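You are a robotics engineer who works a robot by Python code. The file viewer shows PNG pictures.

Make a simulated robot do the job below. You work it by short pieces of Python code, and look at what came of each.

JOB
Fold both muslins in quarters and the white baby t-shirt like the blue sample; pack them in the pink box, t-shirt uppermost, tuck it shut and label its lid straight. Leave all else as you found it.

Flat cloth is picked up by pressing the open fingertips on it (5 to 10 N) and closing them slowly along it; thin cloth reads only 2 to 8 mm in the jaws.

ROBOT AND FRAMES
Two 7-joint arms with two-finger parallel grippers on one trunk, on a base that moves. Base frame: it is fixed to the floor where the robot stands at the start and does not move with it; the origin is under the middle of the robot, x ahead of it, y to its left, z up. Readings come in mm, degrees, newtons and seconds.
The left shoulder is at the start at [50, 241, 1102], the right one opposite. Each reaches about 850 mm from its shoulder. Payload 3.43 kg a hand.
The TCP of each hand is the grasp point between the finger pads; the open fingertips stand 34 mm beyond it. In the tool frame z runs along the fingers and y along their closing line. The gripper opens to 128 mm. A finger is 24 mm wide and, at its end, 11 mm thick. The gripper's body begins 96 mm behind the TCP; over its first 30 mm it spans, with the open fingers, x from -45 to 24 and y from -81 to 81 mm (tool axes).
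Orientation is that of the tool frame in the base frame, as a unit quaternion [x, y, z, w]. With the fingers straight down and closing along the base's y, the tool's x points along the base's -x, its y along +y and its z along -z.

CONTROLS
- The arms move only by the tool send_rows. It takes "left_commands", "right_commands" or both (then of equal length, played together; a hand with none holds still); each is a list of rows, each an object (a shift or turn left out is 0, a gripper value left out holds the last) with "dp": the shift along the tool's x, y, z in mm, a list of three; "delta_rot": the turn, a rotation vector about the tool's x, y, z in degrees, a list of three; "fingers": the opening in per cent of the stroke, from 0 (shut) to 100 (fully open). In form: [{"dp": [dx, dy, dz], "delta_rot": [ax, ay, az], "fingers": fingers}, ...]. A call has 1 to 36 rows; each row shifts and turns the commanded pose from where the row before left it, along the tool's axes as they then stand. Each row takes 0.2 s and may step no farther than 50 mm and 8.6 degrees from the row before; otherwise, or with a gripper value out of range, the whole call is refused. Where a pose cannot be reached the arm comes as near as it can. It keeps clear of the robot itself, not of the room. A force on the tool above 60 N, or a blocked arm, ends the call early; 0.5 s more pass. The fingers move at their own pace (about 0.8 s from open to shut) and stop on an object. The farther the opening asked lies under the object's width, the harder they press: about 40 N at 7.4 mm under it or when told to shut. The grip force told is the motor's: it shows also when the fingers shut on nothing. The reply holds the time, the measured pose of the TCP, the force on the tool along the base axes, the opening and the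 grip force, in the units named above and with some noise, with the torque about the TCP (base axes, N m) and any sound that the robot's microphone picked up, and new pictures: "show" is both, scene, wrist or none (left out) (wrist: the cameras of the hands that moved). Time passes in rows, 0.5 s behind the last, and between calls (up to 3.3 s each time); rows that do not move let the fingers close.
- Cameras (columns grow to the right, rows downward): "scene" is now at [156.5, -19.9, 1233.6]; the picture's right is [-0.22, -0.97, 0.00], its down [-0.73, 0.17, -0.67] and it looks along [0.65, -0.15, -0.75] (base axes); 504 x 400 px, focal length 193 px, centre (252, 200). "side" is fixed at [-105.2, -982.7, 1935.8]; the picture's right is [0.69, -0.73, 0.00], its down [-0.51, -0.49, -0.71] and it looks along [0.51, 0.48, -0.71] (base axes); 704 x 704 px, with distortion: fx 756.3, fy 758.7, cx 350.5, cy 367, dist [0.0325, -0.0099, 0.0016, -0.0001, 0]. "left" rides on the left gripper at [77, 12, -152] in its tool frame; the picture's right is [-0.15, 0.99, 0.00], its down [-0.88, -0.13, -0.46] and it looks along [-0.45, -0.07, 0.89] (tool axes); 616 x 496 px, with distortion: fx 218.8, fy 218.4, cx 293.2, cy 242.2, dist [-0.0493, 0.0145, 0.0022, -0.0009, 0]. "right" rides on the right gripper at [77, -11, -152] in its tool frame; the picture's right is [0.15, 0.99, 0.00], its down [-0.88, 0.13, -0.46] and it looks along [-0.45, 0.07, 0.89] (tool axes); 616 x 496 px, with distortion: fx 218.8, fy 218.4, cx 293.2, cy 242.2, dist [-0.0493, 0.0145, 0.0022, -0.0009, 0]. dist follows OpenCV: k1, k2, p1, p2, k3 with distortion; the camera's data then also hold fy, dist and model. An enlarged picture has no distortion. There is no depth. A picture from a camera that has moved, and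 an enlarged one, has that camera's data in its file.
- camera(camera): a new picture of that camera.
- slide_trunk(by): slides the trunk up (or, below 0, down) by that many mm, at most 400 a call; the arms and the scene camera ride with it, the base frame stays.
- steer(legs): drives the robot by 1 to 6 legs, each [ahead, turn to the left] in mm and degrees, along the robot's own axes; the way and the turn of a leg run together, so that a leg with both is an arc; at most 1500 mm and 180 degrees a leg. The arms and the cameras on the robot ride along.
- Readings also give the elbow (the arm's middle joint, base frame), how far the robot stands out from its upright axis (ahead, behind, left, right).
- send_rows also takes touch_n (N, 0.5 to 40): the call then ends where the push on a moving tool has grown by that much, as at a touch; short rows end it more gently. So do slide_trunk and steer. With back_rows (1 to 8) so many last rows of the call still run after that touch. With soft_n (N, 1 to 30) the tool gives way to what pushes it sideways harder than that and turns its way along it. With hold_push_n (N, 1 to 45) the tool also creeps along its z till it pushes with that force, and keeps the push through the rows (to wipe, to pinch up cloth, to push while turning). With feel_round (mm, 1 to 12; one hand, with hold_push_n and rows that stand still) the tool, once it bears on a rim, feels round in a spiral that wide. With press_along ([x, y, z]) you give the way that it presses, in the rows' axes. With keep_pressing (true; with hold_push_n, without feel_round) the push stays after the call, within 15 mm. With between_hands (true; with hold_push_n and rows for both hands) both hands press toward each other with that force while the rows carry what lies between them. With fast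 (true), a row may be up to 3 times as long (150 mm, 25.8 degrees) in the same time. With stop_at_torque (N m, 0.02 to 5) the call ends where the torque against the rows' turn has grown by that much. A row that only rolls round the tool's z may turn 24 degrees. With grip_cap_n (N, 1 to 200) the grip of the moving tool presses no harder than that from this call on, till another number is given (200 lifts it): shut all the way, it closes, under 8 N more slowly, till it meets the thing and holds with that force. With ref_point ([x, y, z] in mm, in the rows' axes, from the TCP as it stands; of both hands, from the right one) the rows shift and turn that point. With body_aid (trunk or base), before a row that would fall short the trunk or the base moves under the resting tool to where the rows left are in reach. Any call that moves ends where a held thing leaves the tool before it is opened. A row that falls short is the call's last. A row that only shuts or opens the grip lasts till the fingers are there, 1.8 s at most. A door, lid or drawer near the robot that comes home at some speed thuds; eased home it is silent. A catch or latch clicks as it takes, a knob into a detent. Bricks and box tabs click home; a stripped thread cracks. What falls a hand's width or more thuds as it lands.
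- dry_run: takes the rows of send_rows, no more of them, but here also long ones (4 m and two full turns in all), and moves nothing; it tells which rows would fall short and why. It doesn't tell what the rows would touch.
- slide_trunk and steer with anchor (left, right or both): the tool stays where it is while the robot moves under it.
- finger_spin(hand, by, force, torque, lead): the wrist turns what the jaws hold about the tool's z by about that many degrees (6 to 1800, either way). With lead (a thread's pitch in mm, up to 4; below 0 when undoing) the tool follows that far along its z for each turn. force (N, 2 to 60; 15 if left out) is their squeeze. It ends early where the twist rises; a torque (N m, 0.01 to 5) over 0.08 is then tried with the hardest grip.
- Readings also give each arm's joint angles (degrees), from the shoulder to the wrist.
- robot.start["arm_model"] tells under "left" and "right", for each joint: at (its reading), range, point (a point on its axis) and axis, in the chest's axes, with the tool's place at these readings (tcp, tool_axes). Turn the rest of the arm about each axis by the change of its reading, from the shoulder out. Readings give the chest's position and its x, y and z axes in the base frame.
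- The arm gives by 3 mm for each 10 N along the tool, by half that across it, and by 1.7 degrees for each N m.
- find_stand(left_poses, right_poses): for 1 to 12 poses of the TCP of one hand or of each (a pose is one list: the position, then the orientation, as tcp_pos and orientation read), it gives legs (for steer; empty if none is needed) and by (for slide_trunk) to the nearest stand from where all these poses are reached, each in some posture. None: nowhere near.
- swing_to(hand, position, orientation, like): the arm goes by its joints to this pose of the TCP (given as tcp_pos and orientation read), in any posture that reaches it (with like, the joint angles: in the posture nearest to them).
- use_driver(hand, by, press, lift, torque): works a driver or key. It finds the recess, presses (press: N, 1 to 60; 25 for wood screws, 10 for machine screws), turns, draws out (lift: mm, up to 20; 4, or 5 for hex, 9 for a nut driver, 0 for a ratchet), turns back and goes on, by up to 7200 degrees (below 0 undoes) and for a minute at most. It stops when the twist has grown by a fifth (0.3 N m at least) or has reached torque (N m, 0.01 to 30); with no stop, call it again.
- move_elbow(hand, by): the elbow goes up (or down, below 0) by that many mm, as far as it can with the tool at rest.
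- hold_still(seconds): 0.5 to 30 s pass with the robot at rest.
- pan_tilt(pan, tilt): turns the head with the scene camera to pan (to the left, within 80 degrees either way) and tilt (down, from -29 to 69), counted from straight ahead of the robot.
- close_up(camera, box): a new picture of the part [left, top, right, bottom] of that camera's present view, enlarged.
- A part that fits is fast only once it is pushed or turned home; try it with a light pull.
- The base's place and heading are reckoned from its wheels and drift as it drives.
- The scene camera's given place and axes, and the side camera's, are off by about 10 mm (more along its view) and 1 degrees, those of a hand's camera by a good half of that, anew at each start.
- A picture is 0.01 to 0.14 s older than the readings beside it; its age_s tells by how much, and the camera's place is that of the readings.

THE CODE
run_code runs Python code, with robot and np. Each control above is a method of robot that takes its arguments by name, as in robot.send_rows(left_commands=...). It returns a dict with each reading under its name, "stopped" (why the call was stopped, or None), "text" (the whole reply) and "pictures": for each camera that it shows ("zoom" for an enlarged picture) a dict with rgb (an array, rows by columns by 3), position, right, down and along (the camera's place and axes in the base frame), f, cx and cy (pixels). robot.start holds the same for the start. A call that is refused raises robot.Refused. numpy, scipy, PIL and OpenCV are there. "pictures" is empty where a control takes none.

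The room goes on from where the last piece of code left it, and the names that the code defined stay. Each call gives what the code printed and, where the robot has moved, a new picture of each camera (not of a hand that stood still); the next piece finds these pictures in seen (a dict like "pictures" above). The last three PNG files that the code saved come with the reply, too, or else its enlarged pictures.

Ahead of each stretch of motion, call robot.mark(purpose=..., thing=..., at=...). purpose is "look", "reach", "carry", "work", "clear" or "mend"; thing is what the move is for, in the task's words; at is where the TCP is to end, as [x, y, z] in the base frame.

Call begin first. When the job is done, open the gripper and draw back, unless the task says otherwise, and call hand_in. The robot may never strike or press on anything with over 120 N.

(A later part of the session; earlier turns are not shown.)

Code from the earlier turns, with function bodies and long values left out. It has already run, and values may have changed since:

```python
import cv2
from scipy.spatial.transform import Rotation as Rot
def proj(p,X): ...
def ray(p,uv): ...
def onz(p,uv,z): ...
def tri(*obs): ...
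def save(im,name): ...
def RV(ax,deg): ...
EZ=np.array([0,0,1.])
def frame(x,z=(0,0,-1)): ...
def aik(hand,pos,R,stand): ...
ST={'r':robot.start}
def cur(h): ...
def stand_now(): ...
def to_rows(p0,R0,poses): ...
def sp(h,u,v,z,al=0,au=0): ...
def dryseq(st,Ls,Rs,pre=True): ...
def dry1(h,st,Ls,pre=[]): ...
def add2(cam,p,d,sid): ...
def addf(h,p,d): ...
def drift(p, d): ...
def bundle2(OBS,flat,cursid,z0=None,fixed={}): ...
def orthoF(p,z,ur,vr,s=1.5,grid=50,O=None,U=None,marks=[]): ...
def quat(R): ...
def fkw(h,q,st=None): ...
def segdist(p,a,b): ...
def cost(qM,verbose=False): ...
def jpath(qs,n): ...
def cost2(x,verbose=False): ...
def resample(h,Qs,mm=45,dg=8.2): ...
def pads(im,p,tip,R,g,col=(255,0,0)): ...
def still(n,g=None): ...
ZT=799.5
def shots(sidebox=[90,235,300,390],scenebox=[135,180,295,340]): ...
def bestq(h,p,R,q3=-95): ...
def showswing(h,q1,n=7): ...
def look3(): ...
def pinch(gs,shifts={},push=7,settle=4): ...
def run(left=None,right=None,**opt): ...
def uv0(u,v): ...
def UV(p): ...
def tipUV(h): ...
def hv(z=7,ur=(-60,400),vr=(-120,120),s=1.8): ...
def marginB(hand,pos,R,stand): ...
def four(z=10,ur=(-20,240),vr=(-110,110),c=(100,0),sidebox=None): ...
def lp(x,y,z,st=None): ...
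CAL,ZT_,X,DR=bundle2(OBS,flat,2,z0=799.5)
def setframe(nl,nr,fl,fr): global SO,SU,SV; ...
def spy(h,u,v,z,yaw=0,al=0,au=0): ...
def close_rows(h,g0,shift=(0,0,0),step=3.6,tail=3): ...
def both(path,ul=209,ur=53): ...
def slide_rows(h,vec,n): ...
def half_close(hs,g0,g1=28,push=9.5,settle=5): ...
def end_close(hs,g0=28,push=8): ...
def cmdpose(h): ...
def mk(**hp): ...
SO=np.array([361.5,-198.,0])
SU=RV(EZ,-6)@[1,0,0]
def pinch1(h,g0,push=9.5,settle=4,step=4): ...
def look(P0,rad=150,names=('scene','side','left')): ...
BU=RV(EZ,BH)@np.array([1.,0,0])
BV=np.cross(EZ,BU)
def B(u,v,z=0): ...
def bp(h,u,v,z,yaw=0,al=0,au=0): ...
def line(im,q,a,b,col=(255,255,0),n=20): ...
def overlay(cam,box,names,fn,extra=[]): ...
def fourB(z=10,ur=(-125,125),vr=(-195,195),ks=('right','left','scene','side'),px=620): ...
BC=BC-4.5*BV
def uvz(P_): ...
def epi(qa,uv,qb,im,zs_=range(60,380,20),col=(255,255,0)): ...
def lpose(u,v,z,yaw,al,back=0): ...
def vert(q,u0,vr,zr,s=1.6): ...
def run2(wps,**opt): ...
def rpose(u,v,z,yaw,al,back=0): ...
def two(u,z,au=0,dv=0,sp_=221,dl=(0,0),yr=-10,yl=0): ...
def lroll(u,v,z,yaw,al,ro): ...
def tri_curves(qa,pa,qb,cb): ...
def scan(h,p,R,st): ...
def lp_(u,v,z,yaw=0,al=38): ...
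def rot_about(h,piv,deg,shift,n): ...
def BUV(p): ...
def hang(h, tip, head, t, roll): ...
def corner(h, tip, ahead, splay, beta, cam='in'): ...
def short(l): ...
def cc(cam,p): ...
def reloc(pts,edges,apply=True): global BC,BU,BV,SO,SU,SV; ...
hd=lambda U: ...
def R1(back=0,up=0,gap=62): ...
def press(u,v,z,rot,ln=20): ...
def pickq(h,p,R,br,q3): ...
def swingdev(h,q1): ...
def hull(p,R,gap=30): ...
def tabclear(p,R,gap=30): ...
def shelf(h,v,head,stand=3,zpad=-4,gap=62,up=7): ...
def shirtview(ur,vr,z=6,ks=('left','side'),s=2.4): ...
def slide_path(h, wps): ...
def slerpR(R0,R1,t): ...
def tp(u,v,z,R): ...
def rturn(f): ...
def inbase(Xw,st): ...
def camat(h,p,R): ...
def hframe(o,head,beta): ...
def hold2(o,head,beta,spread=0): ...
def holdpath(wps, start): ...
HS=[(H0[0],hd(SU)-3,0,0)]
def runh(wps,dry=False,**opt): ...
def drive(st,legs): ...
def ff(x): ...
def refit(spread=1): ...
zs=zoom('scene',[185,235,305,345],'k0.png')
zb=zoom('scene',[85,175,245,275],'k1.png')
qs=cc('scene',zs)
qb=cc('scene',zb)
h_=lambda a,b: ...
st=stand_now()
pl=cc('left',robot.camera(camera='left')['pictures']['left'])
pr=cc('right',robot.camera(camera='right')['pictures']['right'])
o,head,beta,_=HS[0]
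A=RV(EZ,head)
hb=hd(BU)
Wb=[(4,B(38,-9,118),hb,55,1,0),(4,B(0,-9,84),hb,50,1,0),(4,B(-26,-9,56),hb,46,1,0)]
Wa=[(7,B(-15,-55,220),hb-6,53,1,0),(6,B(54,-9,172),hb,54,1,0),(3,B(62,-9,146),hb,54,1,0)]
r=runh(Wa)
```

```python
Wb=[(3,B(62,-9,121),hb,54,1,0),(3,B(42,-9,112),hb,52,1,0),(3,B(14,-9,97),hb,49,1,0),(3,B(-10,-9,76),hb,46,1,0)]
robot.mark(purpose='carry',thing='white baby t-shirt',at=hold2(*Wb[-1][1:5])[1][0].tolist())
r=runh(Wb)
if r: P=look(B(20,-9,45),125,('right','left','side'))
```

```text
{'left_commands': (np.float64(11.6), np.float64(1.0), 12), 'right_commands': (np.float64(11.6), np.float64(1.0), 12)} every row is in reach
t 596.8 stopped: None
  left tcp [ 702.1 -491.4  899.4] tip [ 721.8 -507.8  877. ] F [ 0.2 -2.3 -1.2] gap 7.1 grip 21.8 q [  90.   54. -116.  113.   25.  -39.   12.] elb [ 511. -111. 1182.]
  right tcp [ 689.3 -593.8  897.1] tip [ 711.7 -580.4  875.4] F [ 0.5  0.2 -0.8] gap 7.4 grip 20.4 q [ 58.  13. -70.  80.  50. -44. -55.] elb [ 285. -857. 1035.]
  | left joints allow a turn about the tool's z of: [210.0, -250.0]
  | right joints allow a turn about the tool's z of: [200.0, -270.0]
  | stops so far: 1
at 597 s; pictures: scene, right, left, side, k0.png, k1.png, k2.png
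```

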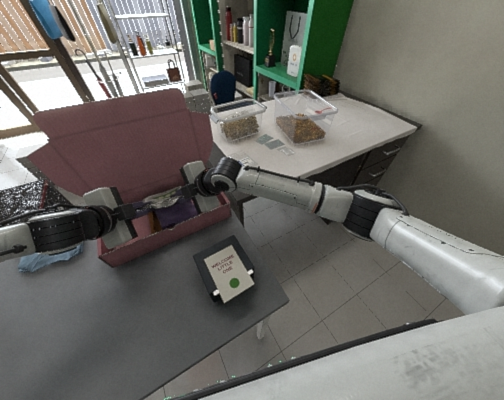

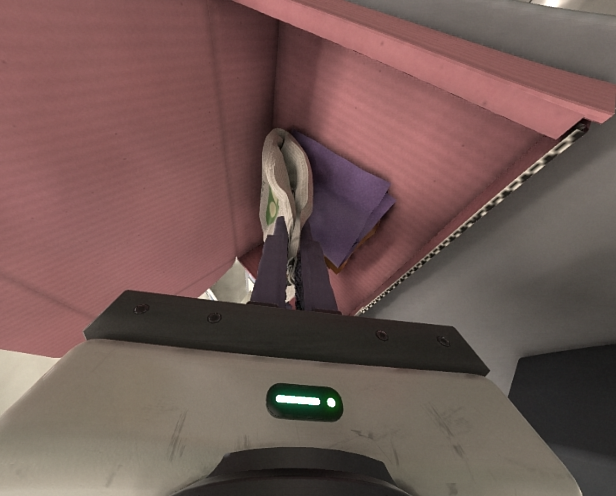

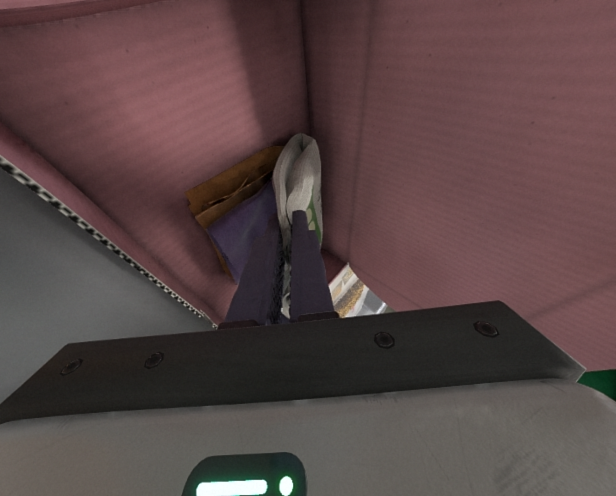

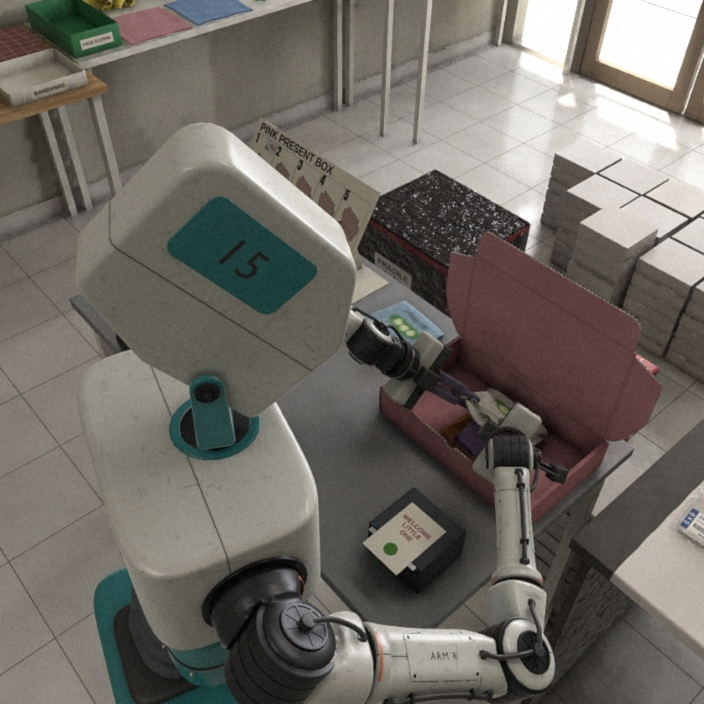

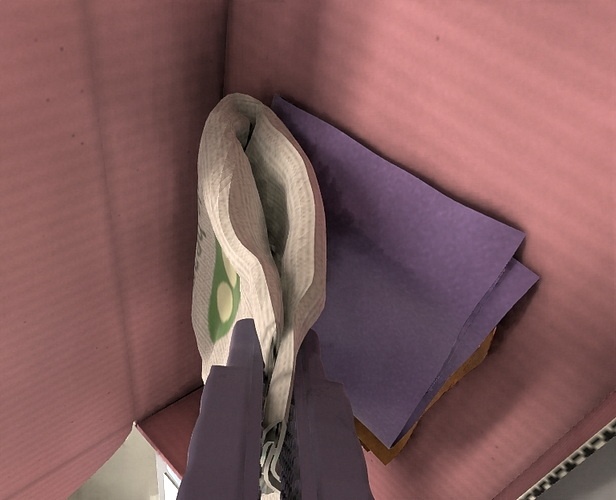

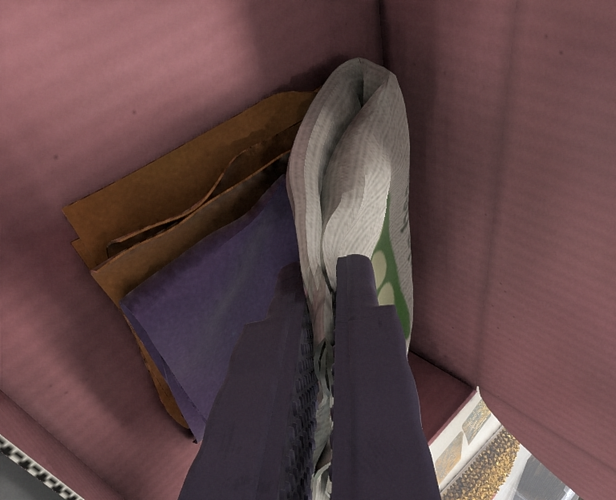

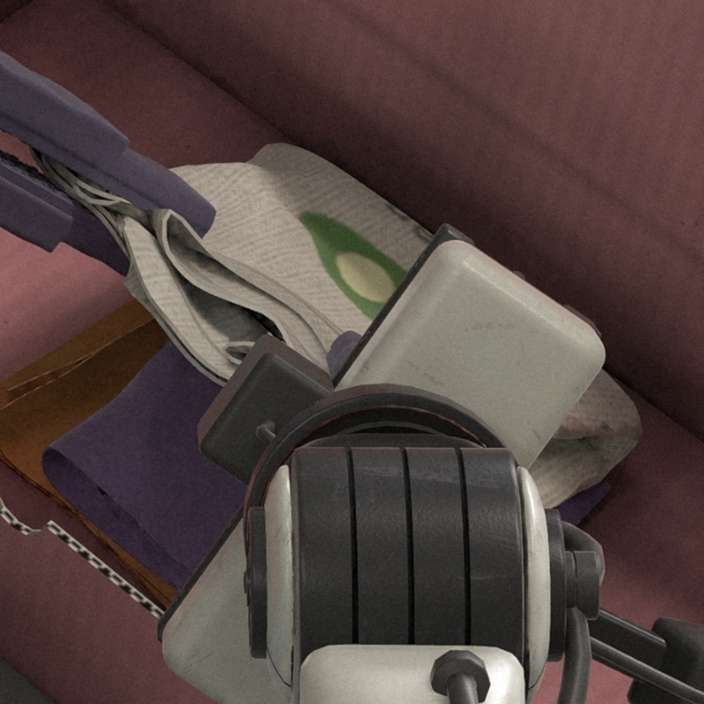

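```python
def onv(q,uv,v):
    o,d=ray(q,uv); t=(v-BUV(o)[1])/(d@BV); return BUV(o+t*d).round(1)
print(onv(cc('left',P['left']),(360,58),63),onv(cc('right',P['right']),(235,93),-83))
Wc=[(4,B(-26,-9,53),hb,44,2,0)]
robot.mark(purpose='carry',thing='white baby t-shirt',at=hold2(*Wc[-1][1:5])[1][0].tolist())
r=runh(Wc)
if r: P=look(B(10,-9,35),125,('right','left','side'))
```

```text
[78.2 63.  16.1] [ 76.7 -83.   25.3]
{'left_commands': (np.float64(8.0), np.float64(1.3), 4), 'right_commands': (np.float64(7.3), np.float64(0.6), 4)} every row is in reach
t 598.5 stopped: None
  left tcp [ 684.8 -491.2  874.8] tip [ 705.8 -507.3  853.5] F [ 0.5 -2.  -2.2] gap 7.1 grip 21.4 q [  83.   54. -116.  115.   12.  -44.   20.] elb [ 511. -113. 1161.]
  right tcp [ 672.2 -593.5  873.8] tip [ 695.5 -580.3  852.9] F [ 0.2  1.4 -0.7] gap 7.4 grip 19.9 q [ 54.  15. -71.  83.  43. -42. -52.] elb [ 267. -862. 1017.]
  | left joints allow a turn about the tool's z of: [220.0, -260.0]
  | right joints allow a turn about the tool's z of: [170.0, -260.0]
  | stops so far: 1
at 600 s; pictures: scene, right, left, side, k0.png, k1.png, k2.png
```

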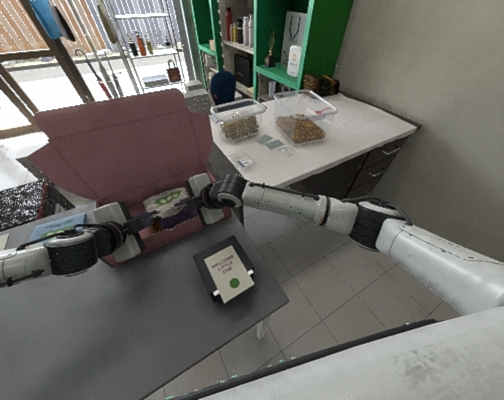

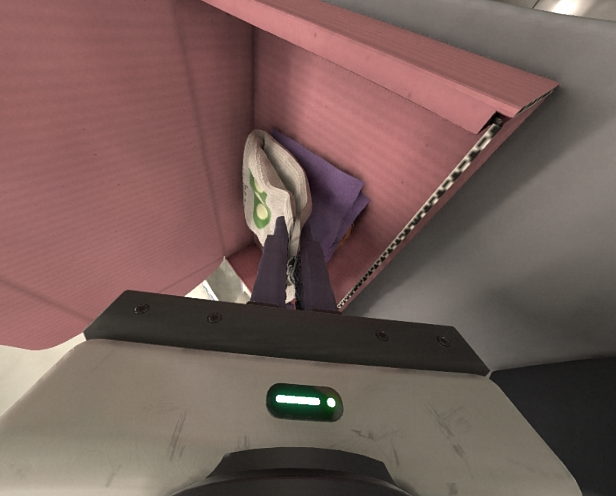

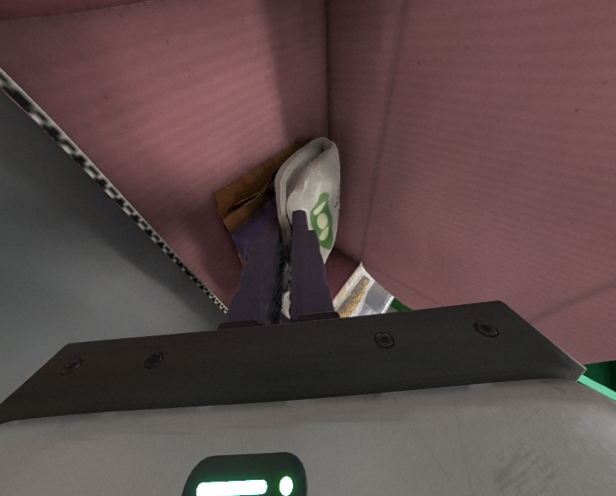

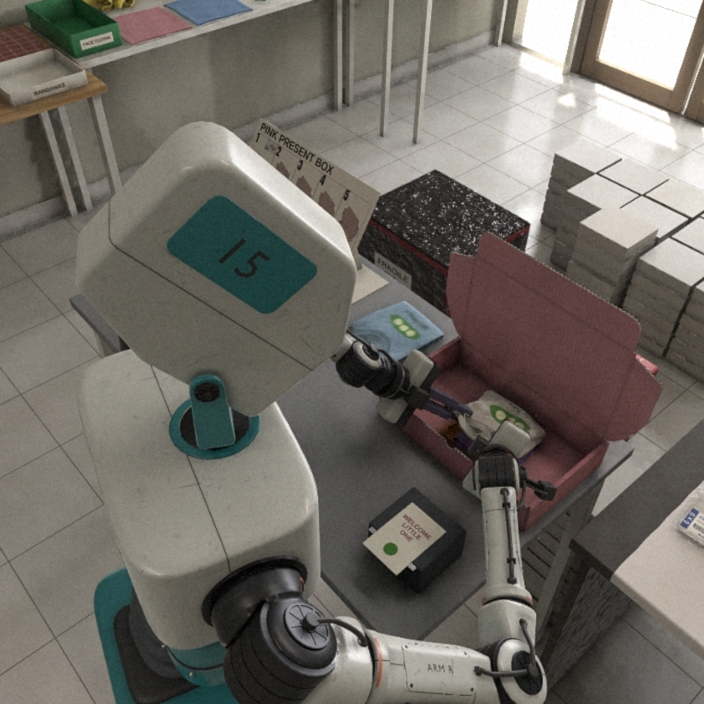

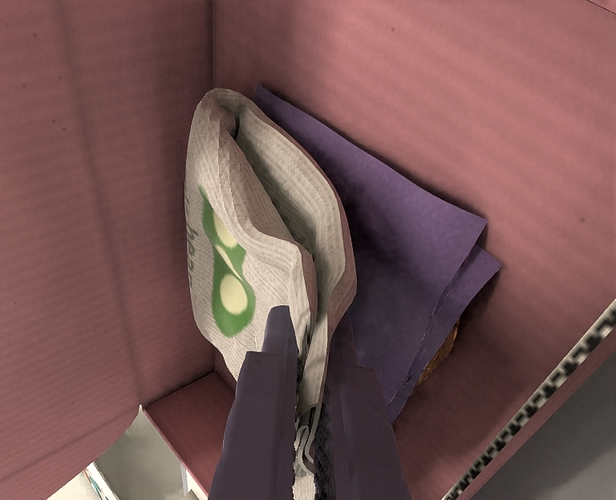

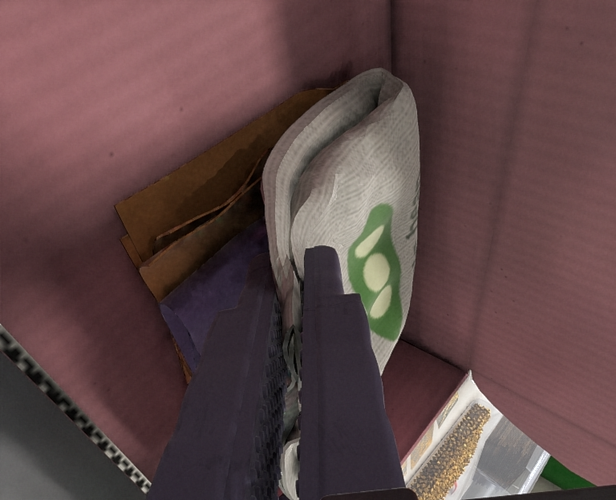

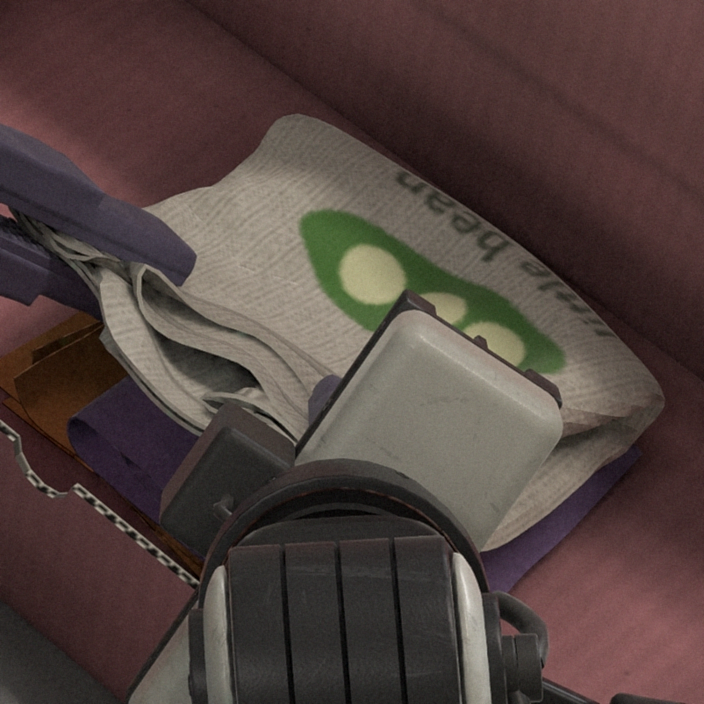

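```python
Wd=[(3,B(-27,-9,58),hb,47,5,24),(4,B(-40,-9,66),hb,54,52,26),(4,B(-54,-9,90),hb,57,120,26),(4,B(-58,-6,150),hb,52,200,26)]
robot.mark(purpose='clear',thing='white baby t-shirt',at=hold2(*Wd[-1][1:5])[1][0].tolist())
r=runh(Wd,grip_cap_n=200)
if r: P=fourB(35,(-125,125),(-130,120),px=520)
```

```text
{'left_commands': (np.float64(21.5), np.float64(2.0), 15), 'right_commands': (np.float64(20.5), np.float64(2.0), 15)} every row is in reach
t 603.3 stopped: None
  left tcp [ 668.7 -385.9  974.7] tip [ 686.2 -401.7  950.2] F [ 0.1 -2.3 -1.1] gap 26.0 grip 0.1 q [ 110.   79. -121.  126.   58.  -41.  -21.] elb [ 421.  -10. 1207.]
  right tcp [ 633.9 -686.2  973.1] tip [ 653.9 -672.5  949.3] F [ 0.4  0.7 -0.6] gap 24.4 grip 0.2 q [ 64.  30. -63.  94.  67. -58. -59.] elb [ 243. -933. 1076.]
  | left joints allow a turn about the tool's z of: [150.0, -190.0]
  | right joints allow a turn about the tool's z of: [270.0, -120.0]
  | stops so far: 1
at 603 s; pictures: scene, right, left, side, k1.png, k2.png, o1.png
```

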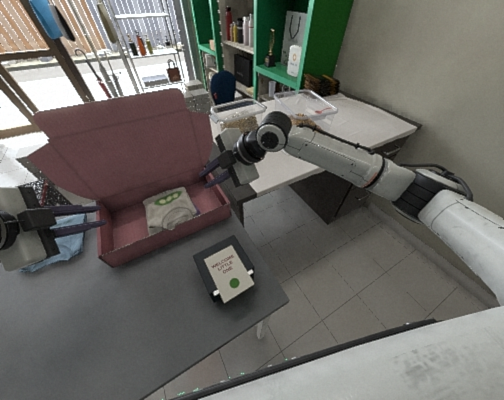

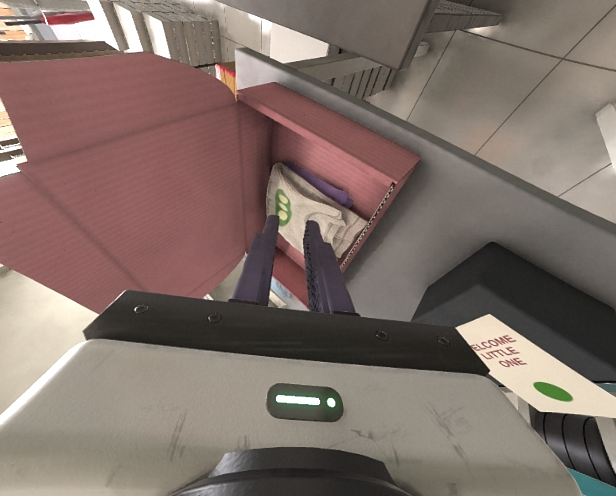

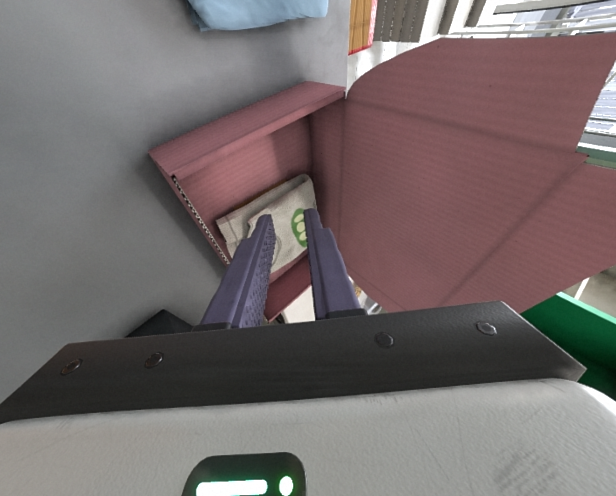

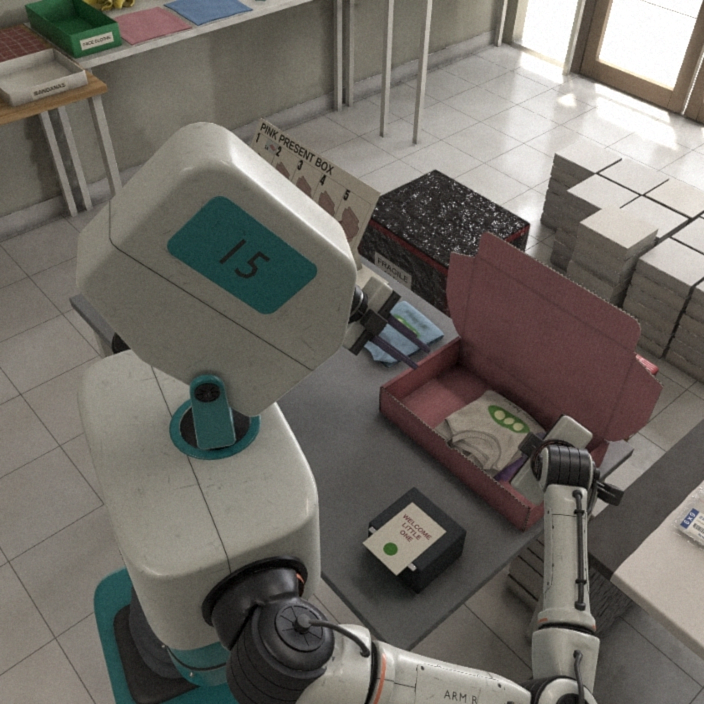

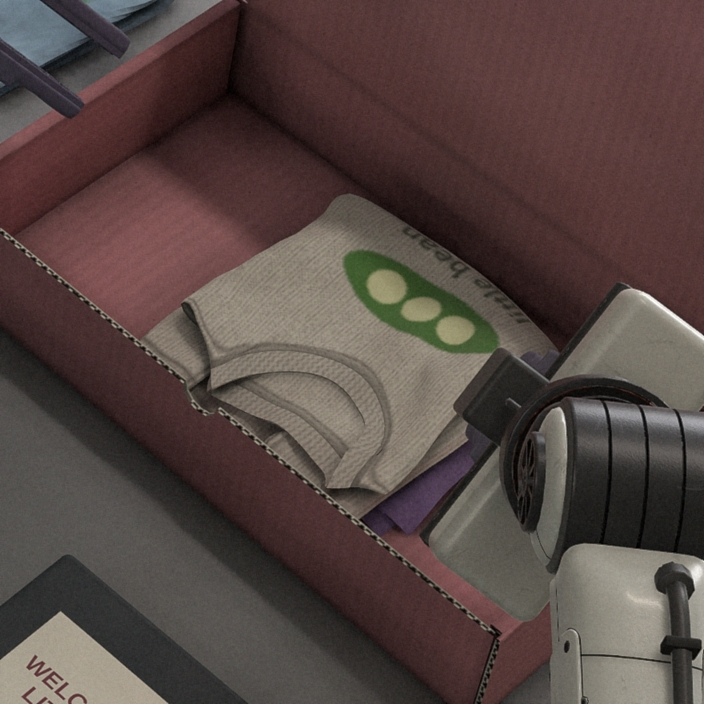

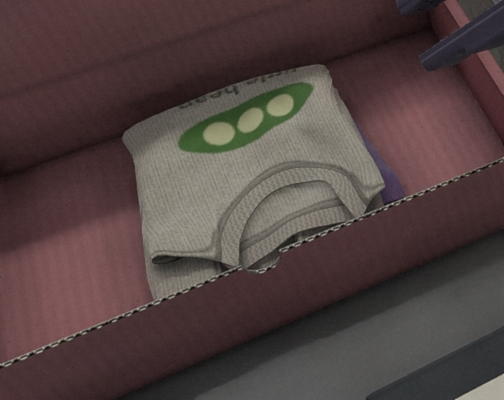

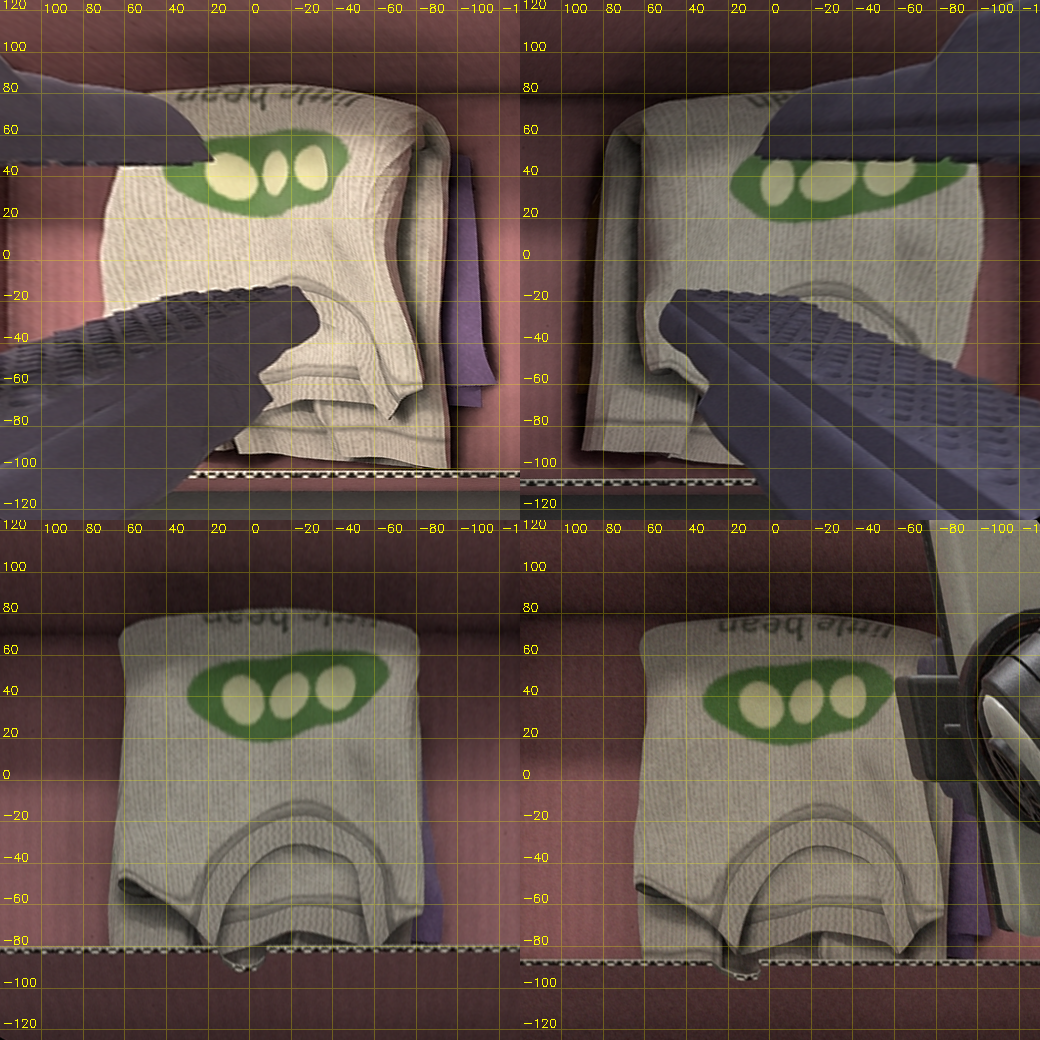

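```python
def planeview(q,O,E1,E2,r1,r2,s=2.0,grid=20):
    # picture of the plane O + a*E1 + b*E2; a runs to the right, b upward
    a=np.arange(r1[0],r1[1],1/s*np.sign(r1[1]-r1[0])); b=np.arange(r2[1],r2[0],-1/s)
    Xg=O+a[None,:,None]*E1+b[:,None,None]*E2
    uv=proj(q,Xg.reshape(-1,3)).reshape(len(b),len(a),2).astype(np.float32)
    im=cv2.remap(q['rgb'],uv[...,0],uv[...,1],cv2.INTER_CUBIC); ov=im.copy()
    for g in range(int(np.ceil(min(r1)/grid))*grid,int(max(r1)),grid):
        x=int(abs(g-r1[0])*s); cv2.line(ov,(x,0),(x,len(b)),(255,255,0),1); cv2.putText(im,str(g),(x+1,11),0,.33,(255,255,0),1)
    for g in range(int(np.ceil(r2[0]/grid))*grid,int(r2[1]),grid):
        y=int((r2[1]-g)*s); cv2.line(ov,(0,y),(len(a),y),(255,255,0),1); cv2.putText(im,str(g),(1,y-2),0,.33,(255,255,0),1)
    return cv2.addWeighted(im,.78,ov,.22,0)
def grab(k,pts,pad=4):
    p=robot.camera(camera=k)['pictures'][k]; q=cc(k,p); uv=proj(q,pts); H,W=p['rgb'].shape[:2]
    box=[max(0,uv[:,0].min()-pad),max(0,uv[:,1].min()-pad),min(W,uv[:,0].max()+pad),min(H,uv[:,1].max()+pad)]
    if k in ('left','right') and (uv.min()<-5000 or box[2]-box[0]>300) or box[2]-box[0]<20 or box[3]-box[1]<20: return q
    return cc(k,robot.close_up(camera=k,box=[int(x) for x in box])['pictures']['zoom'])
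pts=[B(108,v,z) for v in (-250,250) for z in (50,365)]
Q={k:grab(k,pts) for k in ('side','scene','left','right')}
br=lambda im,g=1.5:np.clip(im*float(g),0,255).astype(np.uint8)
save(np.vstack([br(planeview(Q[k],B(106,0,0),BV,EZ,(255,-255),(50,365),2.0)) for k in ('side','scene')]),'k1.png')
save(np.vstack([planeview(Q[k],B(106,0,0),BV,EZ,(255,-255),(50,365),2.0) for k in ('left','right')]),'k2.png')
```

```text
at 603 s; pictures: k1.png, k2.png
```

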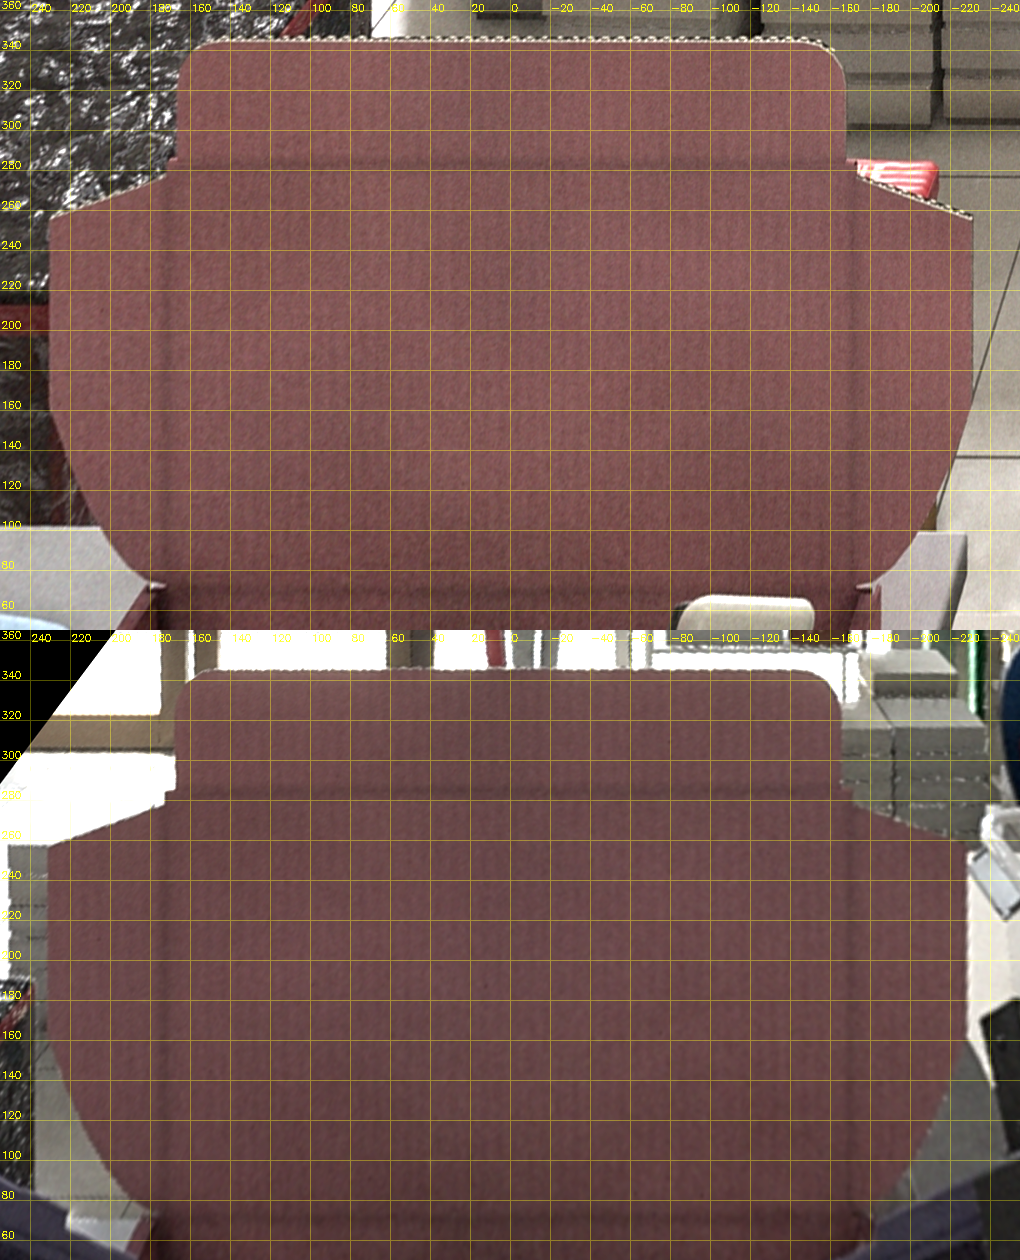

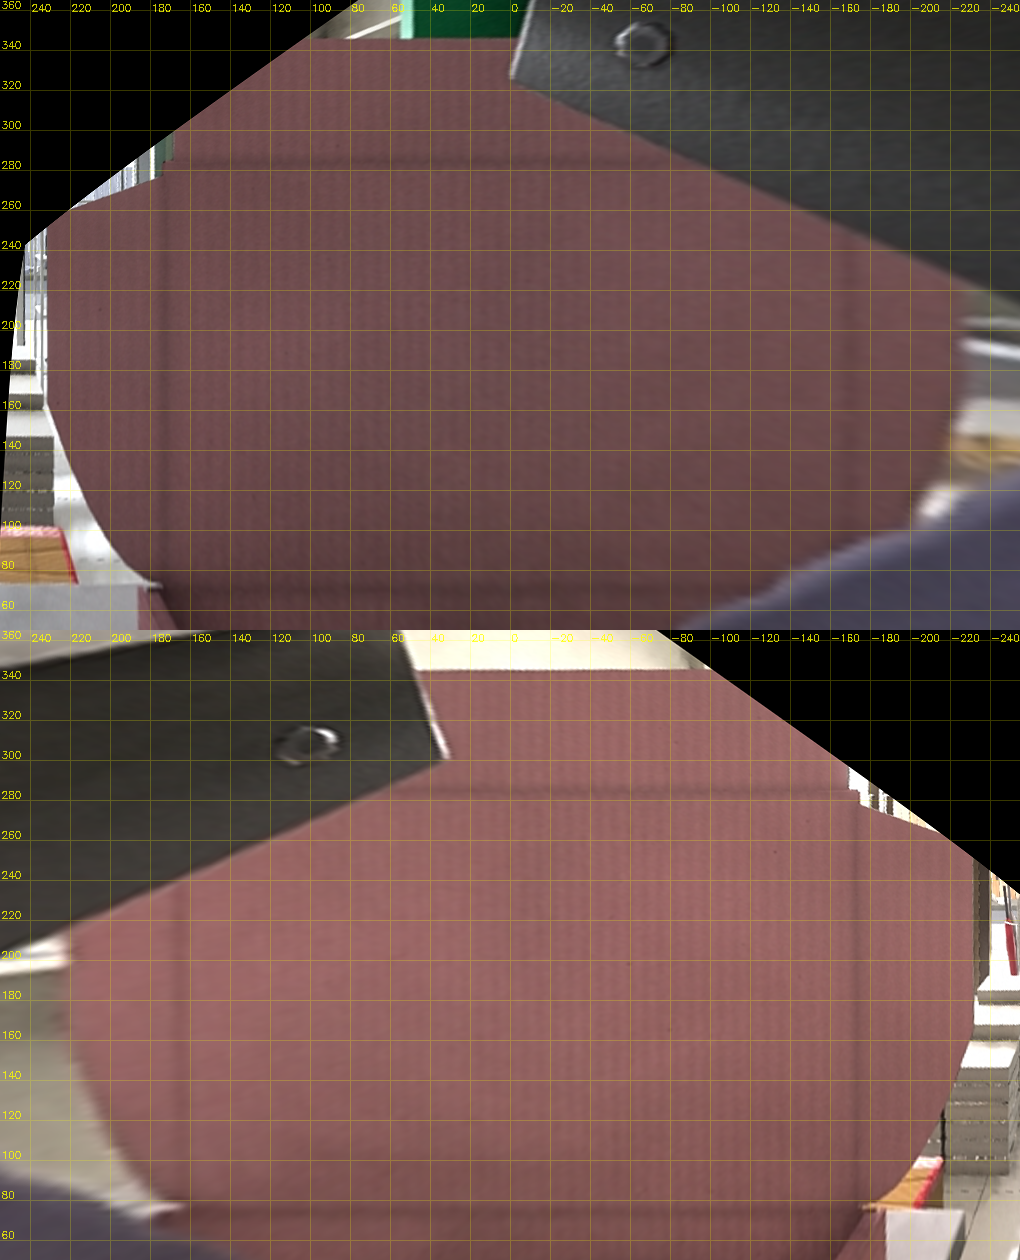

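```python
HU,HZ,LS,SV_=106.3,71.0,213.0,172.0
def lidax(phi):
    c,s=np.cos(np.radians(phi)),np.sin(np.radians(phi)); return -s*BU+c*EZ,-c*BU-s*EZ      # along the lid, and its inner normal
def lidpt(s,v,d,phi):
    es,ed=lidax(phi); return B(HU,v,HZ)+s*es+d*ed
def ffgrip(phi,th,sig=20,v=128,r=42,cam=1,mis=0):
    ef,nf=lidax(phi+th); tip=lidpt(LS,v,0,phi)+r*ef
    z=-BV*np.cos(np.radians(sig))-ef*np.sin(np.radians(sig)); x=(ef*np.cos(np.radians(sig))-BV*np.sin(np.radians(sig)))*cam
    R=RV(EZ,mis)@frame(x,z); return tip-34*R[:,2],R
def sfgrip(h,phi,th,s=140,r=22,sig=15,cam=1,mis=0):
    # pinch on a side flap from its free edge; sig tilts the fingers toward the hinge; mis turns the hand about the crease against the flap
    sg=1 if h=='left' else -1; es,ed=lidax(phi)
    e=lambda t:sg*BV*np.cos(np.radians(t))+ed*np.sin(np.radians(t))
    tip=lidpt(s,sg*SV_,0,phi)+r*e(th); eh=e(th+mis)
    z=-eh*np.cos(np.radians(sig))-es*np.sin(np.radians(sig)); x=(es*np.cos(np.radians(sig))-eh*np.sin(np.radians(sig)))*cam
    R=frame(x,z); return tip-34*z,R
st=stand_now()
def best(h,p,R,br=1):
    r=aik(h,p,R,st)
    if r is None: return 'far'
    Q,mar,E,W=r; m=mar[br].copy(); m[(Q[br,:,2]>0)|(E[:,2]<ZT+110)]=-99; i=m.argmax(); return 'm%d %s'%(m[i],Q[br,i].round().astype(int).tolist())
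print(np.round(ST['r']['left_joint angles']),np.round(ST['r']['right_joint angles']))
for cam in (1,-1):
    print('cam',cam)
    for a in ((0,0,40),(12,0,15),(24,0,0),(24,50,0),(24,100,0),(24,140,0)):
        p,R=ffgrip(a[0],a[1],cam=cam,mis=a[2]); print(' ',a,'b1',best('left',p,R,1),'  b0',best('left',p,R,0))
for h in ('left','right'):
  for cam in (1,-1):
    print(h,'cam',cam)
    for a in ((22,0,45,15),(22,45,0,20),(22,90,0,30),(22,125,0,30),(45,92,0,50)):
        p,R=sfgrip(h,a[0],a[1],sig=a[3],cam=cam,mis=a[2]); print(' ',a,'b1',best(h,p,R,1),'  b0',best(h,p,R,0))
```

```text
[ 110.   79. -121.  126.   58.  -41.  -21.] [ 64.  30. -63.  94.  67. -58. -59.]
cam 1
  (0, 0, 40) b1 m31 [101, 70, -99, 87, 132, -27, 139]   b0 m57 [47, 53, -18, 87, -92, 56, -26]
  (12, 0, 15) b1 m46 [52, 56, -24, 76, 115, -69, 115]   b0 m61 [85, 69, -79, 76, -32, 54, -80]
  (24, 0, 0) b1 m38 [48, 59, -25, 76, 126, -75, 92]   b0 m52 [93, 71, -94, 76, -19, 62, -107]
  (24, 50, 0) b1 m30 [13, 60, -2, 94, 133, -53, 36]   b0 m28 [13, 60, -2, 94, -47, 53, -144]
  (24, 100, 0) b1 m23 [85, 69, -123, 79, -137, -66, -82]   b0 m56 [42, 70, -64, 79, 17, 58, 113]
  (24, 140, 0) b1 m23 [68, 50, -109, 43, -140, -92, -110]   b0 m28 [45, 47, -51, 43, -1, 86, 85]
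cam -1
  (0, 0, 40) b1 m57 [47, 53, -18, 87, 88, -56, -26]   b0 m37 [108, 69, -109, 87, -41, 25, 134]
  (12, 0, 15) b1 m46 [52, 56, -24, 76, 115, -69, -65]   b0 m61 [85, 69, -79, 76, -32, 54, 100]
  (24, 0, 0) b1 m38 [48, 59, -25, 76, 126, -75, -88]   b0 m52 [93, 71, -94, 76, -19, 62, 73]
  (24, 50, 0) b1 m28 [13, 60, -2, 94, 133, -53, -144]   b0 m49 [13, 60, -2, 94, -47, 53, 36]
  (24, 100, 0) b1 m23 [85, 69, -123, 79, -137, -66, 98]   b0 m57 [23, 63, -34, 79, -1, 57, -55]
  (24, 140, 0) b1 m23 [68, 50, -109, 43, -140, -92, 70]   b0 m28 [45, 47, -51, 43, -1, 86, -95]
left cam 1
  (22, 0, 45, 15) b1 m44 [56, 79, -87, 93, -120, -33, 3]   b0 m50 [-1, 54, -2, 93, -33, 24, -108]
  (22, 45, 0, 20) b1 m43 [39, 82, -67, 100, -118, -23, -1]   b0 m43 [-5, 58, -1, 100, -46, 17, -93]
  (22, 90, 0, 30) b1 m21 [3, 28, -12, 122, -26, -53, -130]   b0 m10 [8, 41, -23, 122, 153, 59, 65]
  (22, 125, 0, 30) b1 m29 [22, 7, -25, 103, -56, -85, -110]   b0 m29 [22, 7, -25, 103, 124, 85, 70]
  (45, 92, 0, 50) b1 m21 [-7, 27, -16, 123, -44, -49, -115]   b0 m21 [-7, 27, -16, 123, 136, 49, 65]
left cam -1
  (22, 0, 45, 15) b1 m17 [-1, 54, -2, 93, 147, -24, -108]   b0 m50 [-1, 54, -2, 93, -33, 24, 72]
  (22, 45, 0, 20) b1 m29 [-5, 58, -1, 100, 134, -17, -93]   b0 m43 [-5, 58, -1, 100, -46, 17, 87]
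  (22, 90, 0, 30) b1 m21 [3, 28, -12, 122, -26, -53, 50]   b0 m10 [8, 41, -23, 122, 153, 59, -115]
  (22, 125, 0, 30) b1 m29 [22, 7, -25, 103, -56, -85, 70]   b0 m29 [22, 7, -25, 103, 124, 85, -110]
  (45, 92, 0, 50) b1 m21 [-7, 27, -16, 123, -44, -49, 65]   b0 m21 [-7, 27, -16, 123, 136, 49, -115]
right cam 1
  (22, 0, 45, 15) b1 m38 [47, 15, -33, 55, 122, -43, 78]   b0 m47 [59, 25, -66, 55, -14, 34, -122]
  (22, 45, 0, 20) b1 m44 [46, 21, -40, 66, 117, -35, 90]   b0 m53 [62, 30, -74, 66, -12, 24, -118]
  (22, 90, 0, 30) b1 m45 [66, 23, -89, 93, -17, -55, -87]   b0 m5 [38, 13, -52, 93, 158, 45, 57]
  (22, 125, 0, 30) b1 m18 [69, -5, -89, 69, -9, -89, -72]   b0 m15 [53, -8, -68, 69, 149, 83, 93]
  (45, 92, 0, 50) b1 m47 [64, 24, -98, 97, -28, -63, -75]   b0 m20 [28, 15, -52, 97, 143, 43, 67]
right cam -1
  (22, 0, 45, 15) b1 m38 [47, 15, -33, 55, 122, -43, -102]   b0 m49 [69, 27, -88, 55, 17, 34, 41]
  (22, 45, 0, 20) b1 m44 [46, 21, -40, 66, 117, -35, -90]   b0 m54 [69, 31, -88, 66, 13, 24, 46]
  (22, 90, 0, 30) b1 m45 [66, 23, -89, 93, -17, -55, 93]   b0 m5 [38, 13, -52, 93, 158, 45, -123]
  (22, 125, 0, 30) b1 m18 [69, -5, -89, 69, -9, -89, 108]   b0 m15 [53, -8, -68, 69, 149, 83, -87]
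  (45, 92, 0, 50) b1 m47 [64, 24, -98, 97, -28, -63, 105]   b0 m20 [28, 15, -52, 97, 143, 43, -113]
at 603 s; pictures: none, as the robot has not moved
```

```python
def chain(h,poses):
    return robot.dry_run(**{h+'_commands':to_rows(*cur(h),poses)})['text']
def back(pR,d): return pR[0]-d*pR[1][:,2],pR[1]
for sig in (0,8,16):
    g=lambda phi,th,mis=0:ffgrip(phi,th,sig=sig,r=42,mis=mis)
    poses=[back(g(0,0,40),70),g(0,0,40),g(12,0,20),g(24,0,0)]+[g(24,t) for t in range(20,141,20)]
    print(sig,chain('left',poses))
    print('   ',[best('left',*q) for q in poses[3::2]])
pRp=corner('right',B(-20,-18,62),hb,24,44,'out'); print(chain('right',[pRp]))
```

```text
0 every row is in reach
    ['m27 [46, 47, -16, 58, 134, -88, 78]', 'm28 [38, 47, -11, 64, 133, -87, 38]', 'm28 [36, 48, -14, 63, 136, -86, -7]', 'm26 [40, 45, -18, 53, 135, -89, -52]']
8 left hand would fall short: row 1, 2, 3, 4, 5, 6, 7, 9, 10, 11 (row 1: joint 7 at its end (1 is at the shoulder); short by 43.0 mm and 26.0 degrees; another posture of the arm reaches the last pose; with body_aid the robot looks for a place from which the rows are in reach)
    ['m32 [45, 51, -18, 66, 130, -83, 83]', 'm36 [29, 49, -3, 77, 128, -77, 45]', 'm31 [24, 46, -2, 74, 132, -77, -3]', 'm29 [31, 41, -6, 58, 133, -85, -51]']
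16 left hand would fall short: row 1, 2, 3, 4, 5, 6, 7, 8, 9, 10, 11 (row 1: joint 7 at its end (1 is at the shoulder); short by 42.0 mm and 25.0 degrees; another posture of the arm reaches the last pose; with body_aid the robot looks for a place from which the rows are in reach)
    ['m36 [46, 56, -20, 73, 126, -78, 90]', 'm36 [21, 55, -2, 88, 128, -64, 49]', 'm25 [14, 50, -1, 84, 138, -62, -5]', 'm25 [80, 60, -122, 63, -138, -80, -96]']
every row is in reach
at 603 s; pictures: scene, side
```

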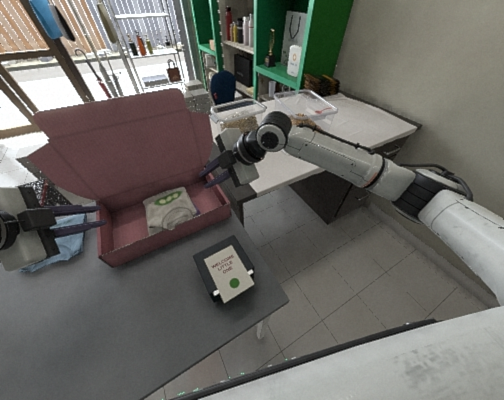

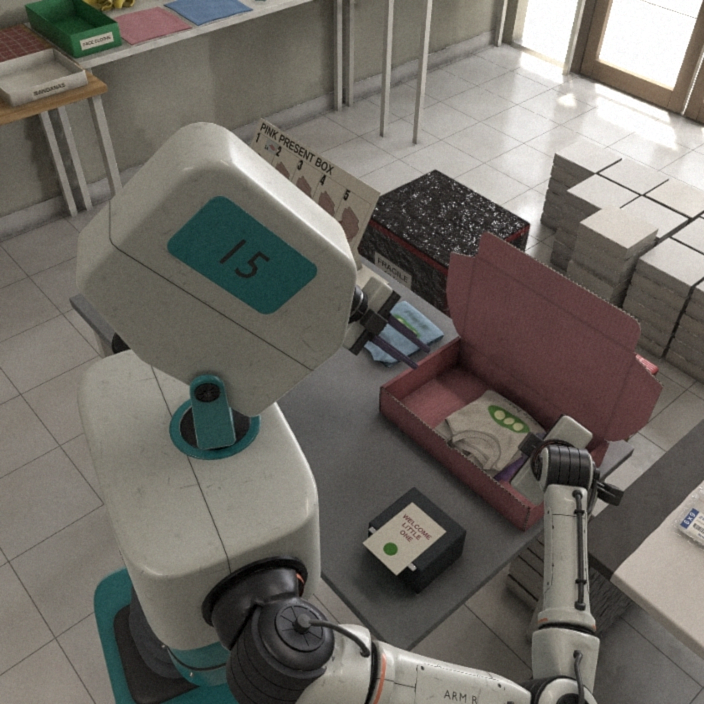

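```python
g=lambda phi,th,mis=0,r=42:ffgrip(phi,th,sig=0,r=r,mis=mis)
pre=back(g(0,0,40),62); pl,Rl=cur('left')
def bt(u,v,z,R): return B(u,v,z)-34*R[:,2],R
print(BUV(pre[0]+34*pre[1][:,2]),np.degrees(Rot.from_matrix(Rl.T@pre[1]).magnitude()))
WL=[(8,*bt(-25,170,245,slerpR(Rl,pre[1],.5)),50),(9,*pre,70)]
WR=[(6,*corner('right',B(-35,-70,120),hb,24,47,'out'),0),(6,*corner('right',B(-20,-18,68),hb,24,44,'out'),0),(5,*corner('right',B(-20,-18,52),hb,24,44,'out'),0)]
robot.mark(purpose='reach',thing='pink box lid flap',at=pre[0].tolist())
r=run(left=WL,right=WR)
if r: P=look(B(100,150,310),110,('left','side','right'))
```

```text
[ 66.4 175.5 326. ] 128.6929115326752
t 607.6 stopped: None
  left tcp [ 793.  -349.  1125.1] tip [ 811.9 -377.3 1125. ] F [ 2.2 -2.7 -3.7] gap 70.2 grip 0.1 q [ 118.   80. -134.   95. -141.  -27.   51.] elb [ 414.   -6. 1212.]
  right tcp [ 681.5 -571.6  872.8] tip [ 705.2 -560.1  851.3] F [ 0.   0.5 -0.8] gap 0.0 grip 28.0 q [ 55.  11. -73.  81.  37. -44. -45.] elb [ 284. -841. 1021.]
  | left joints allow a turn about the tool's z of: [230.0, -120.0]
  | right joints allow a turn about the tool's z of: [150.0, -240.0]
  | stops so far: 1
at 608 s; pictures: scene, right, left, side, k0.png, k1.png, k2.png
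```

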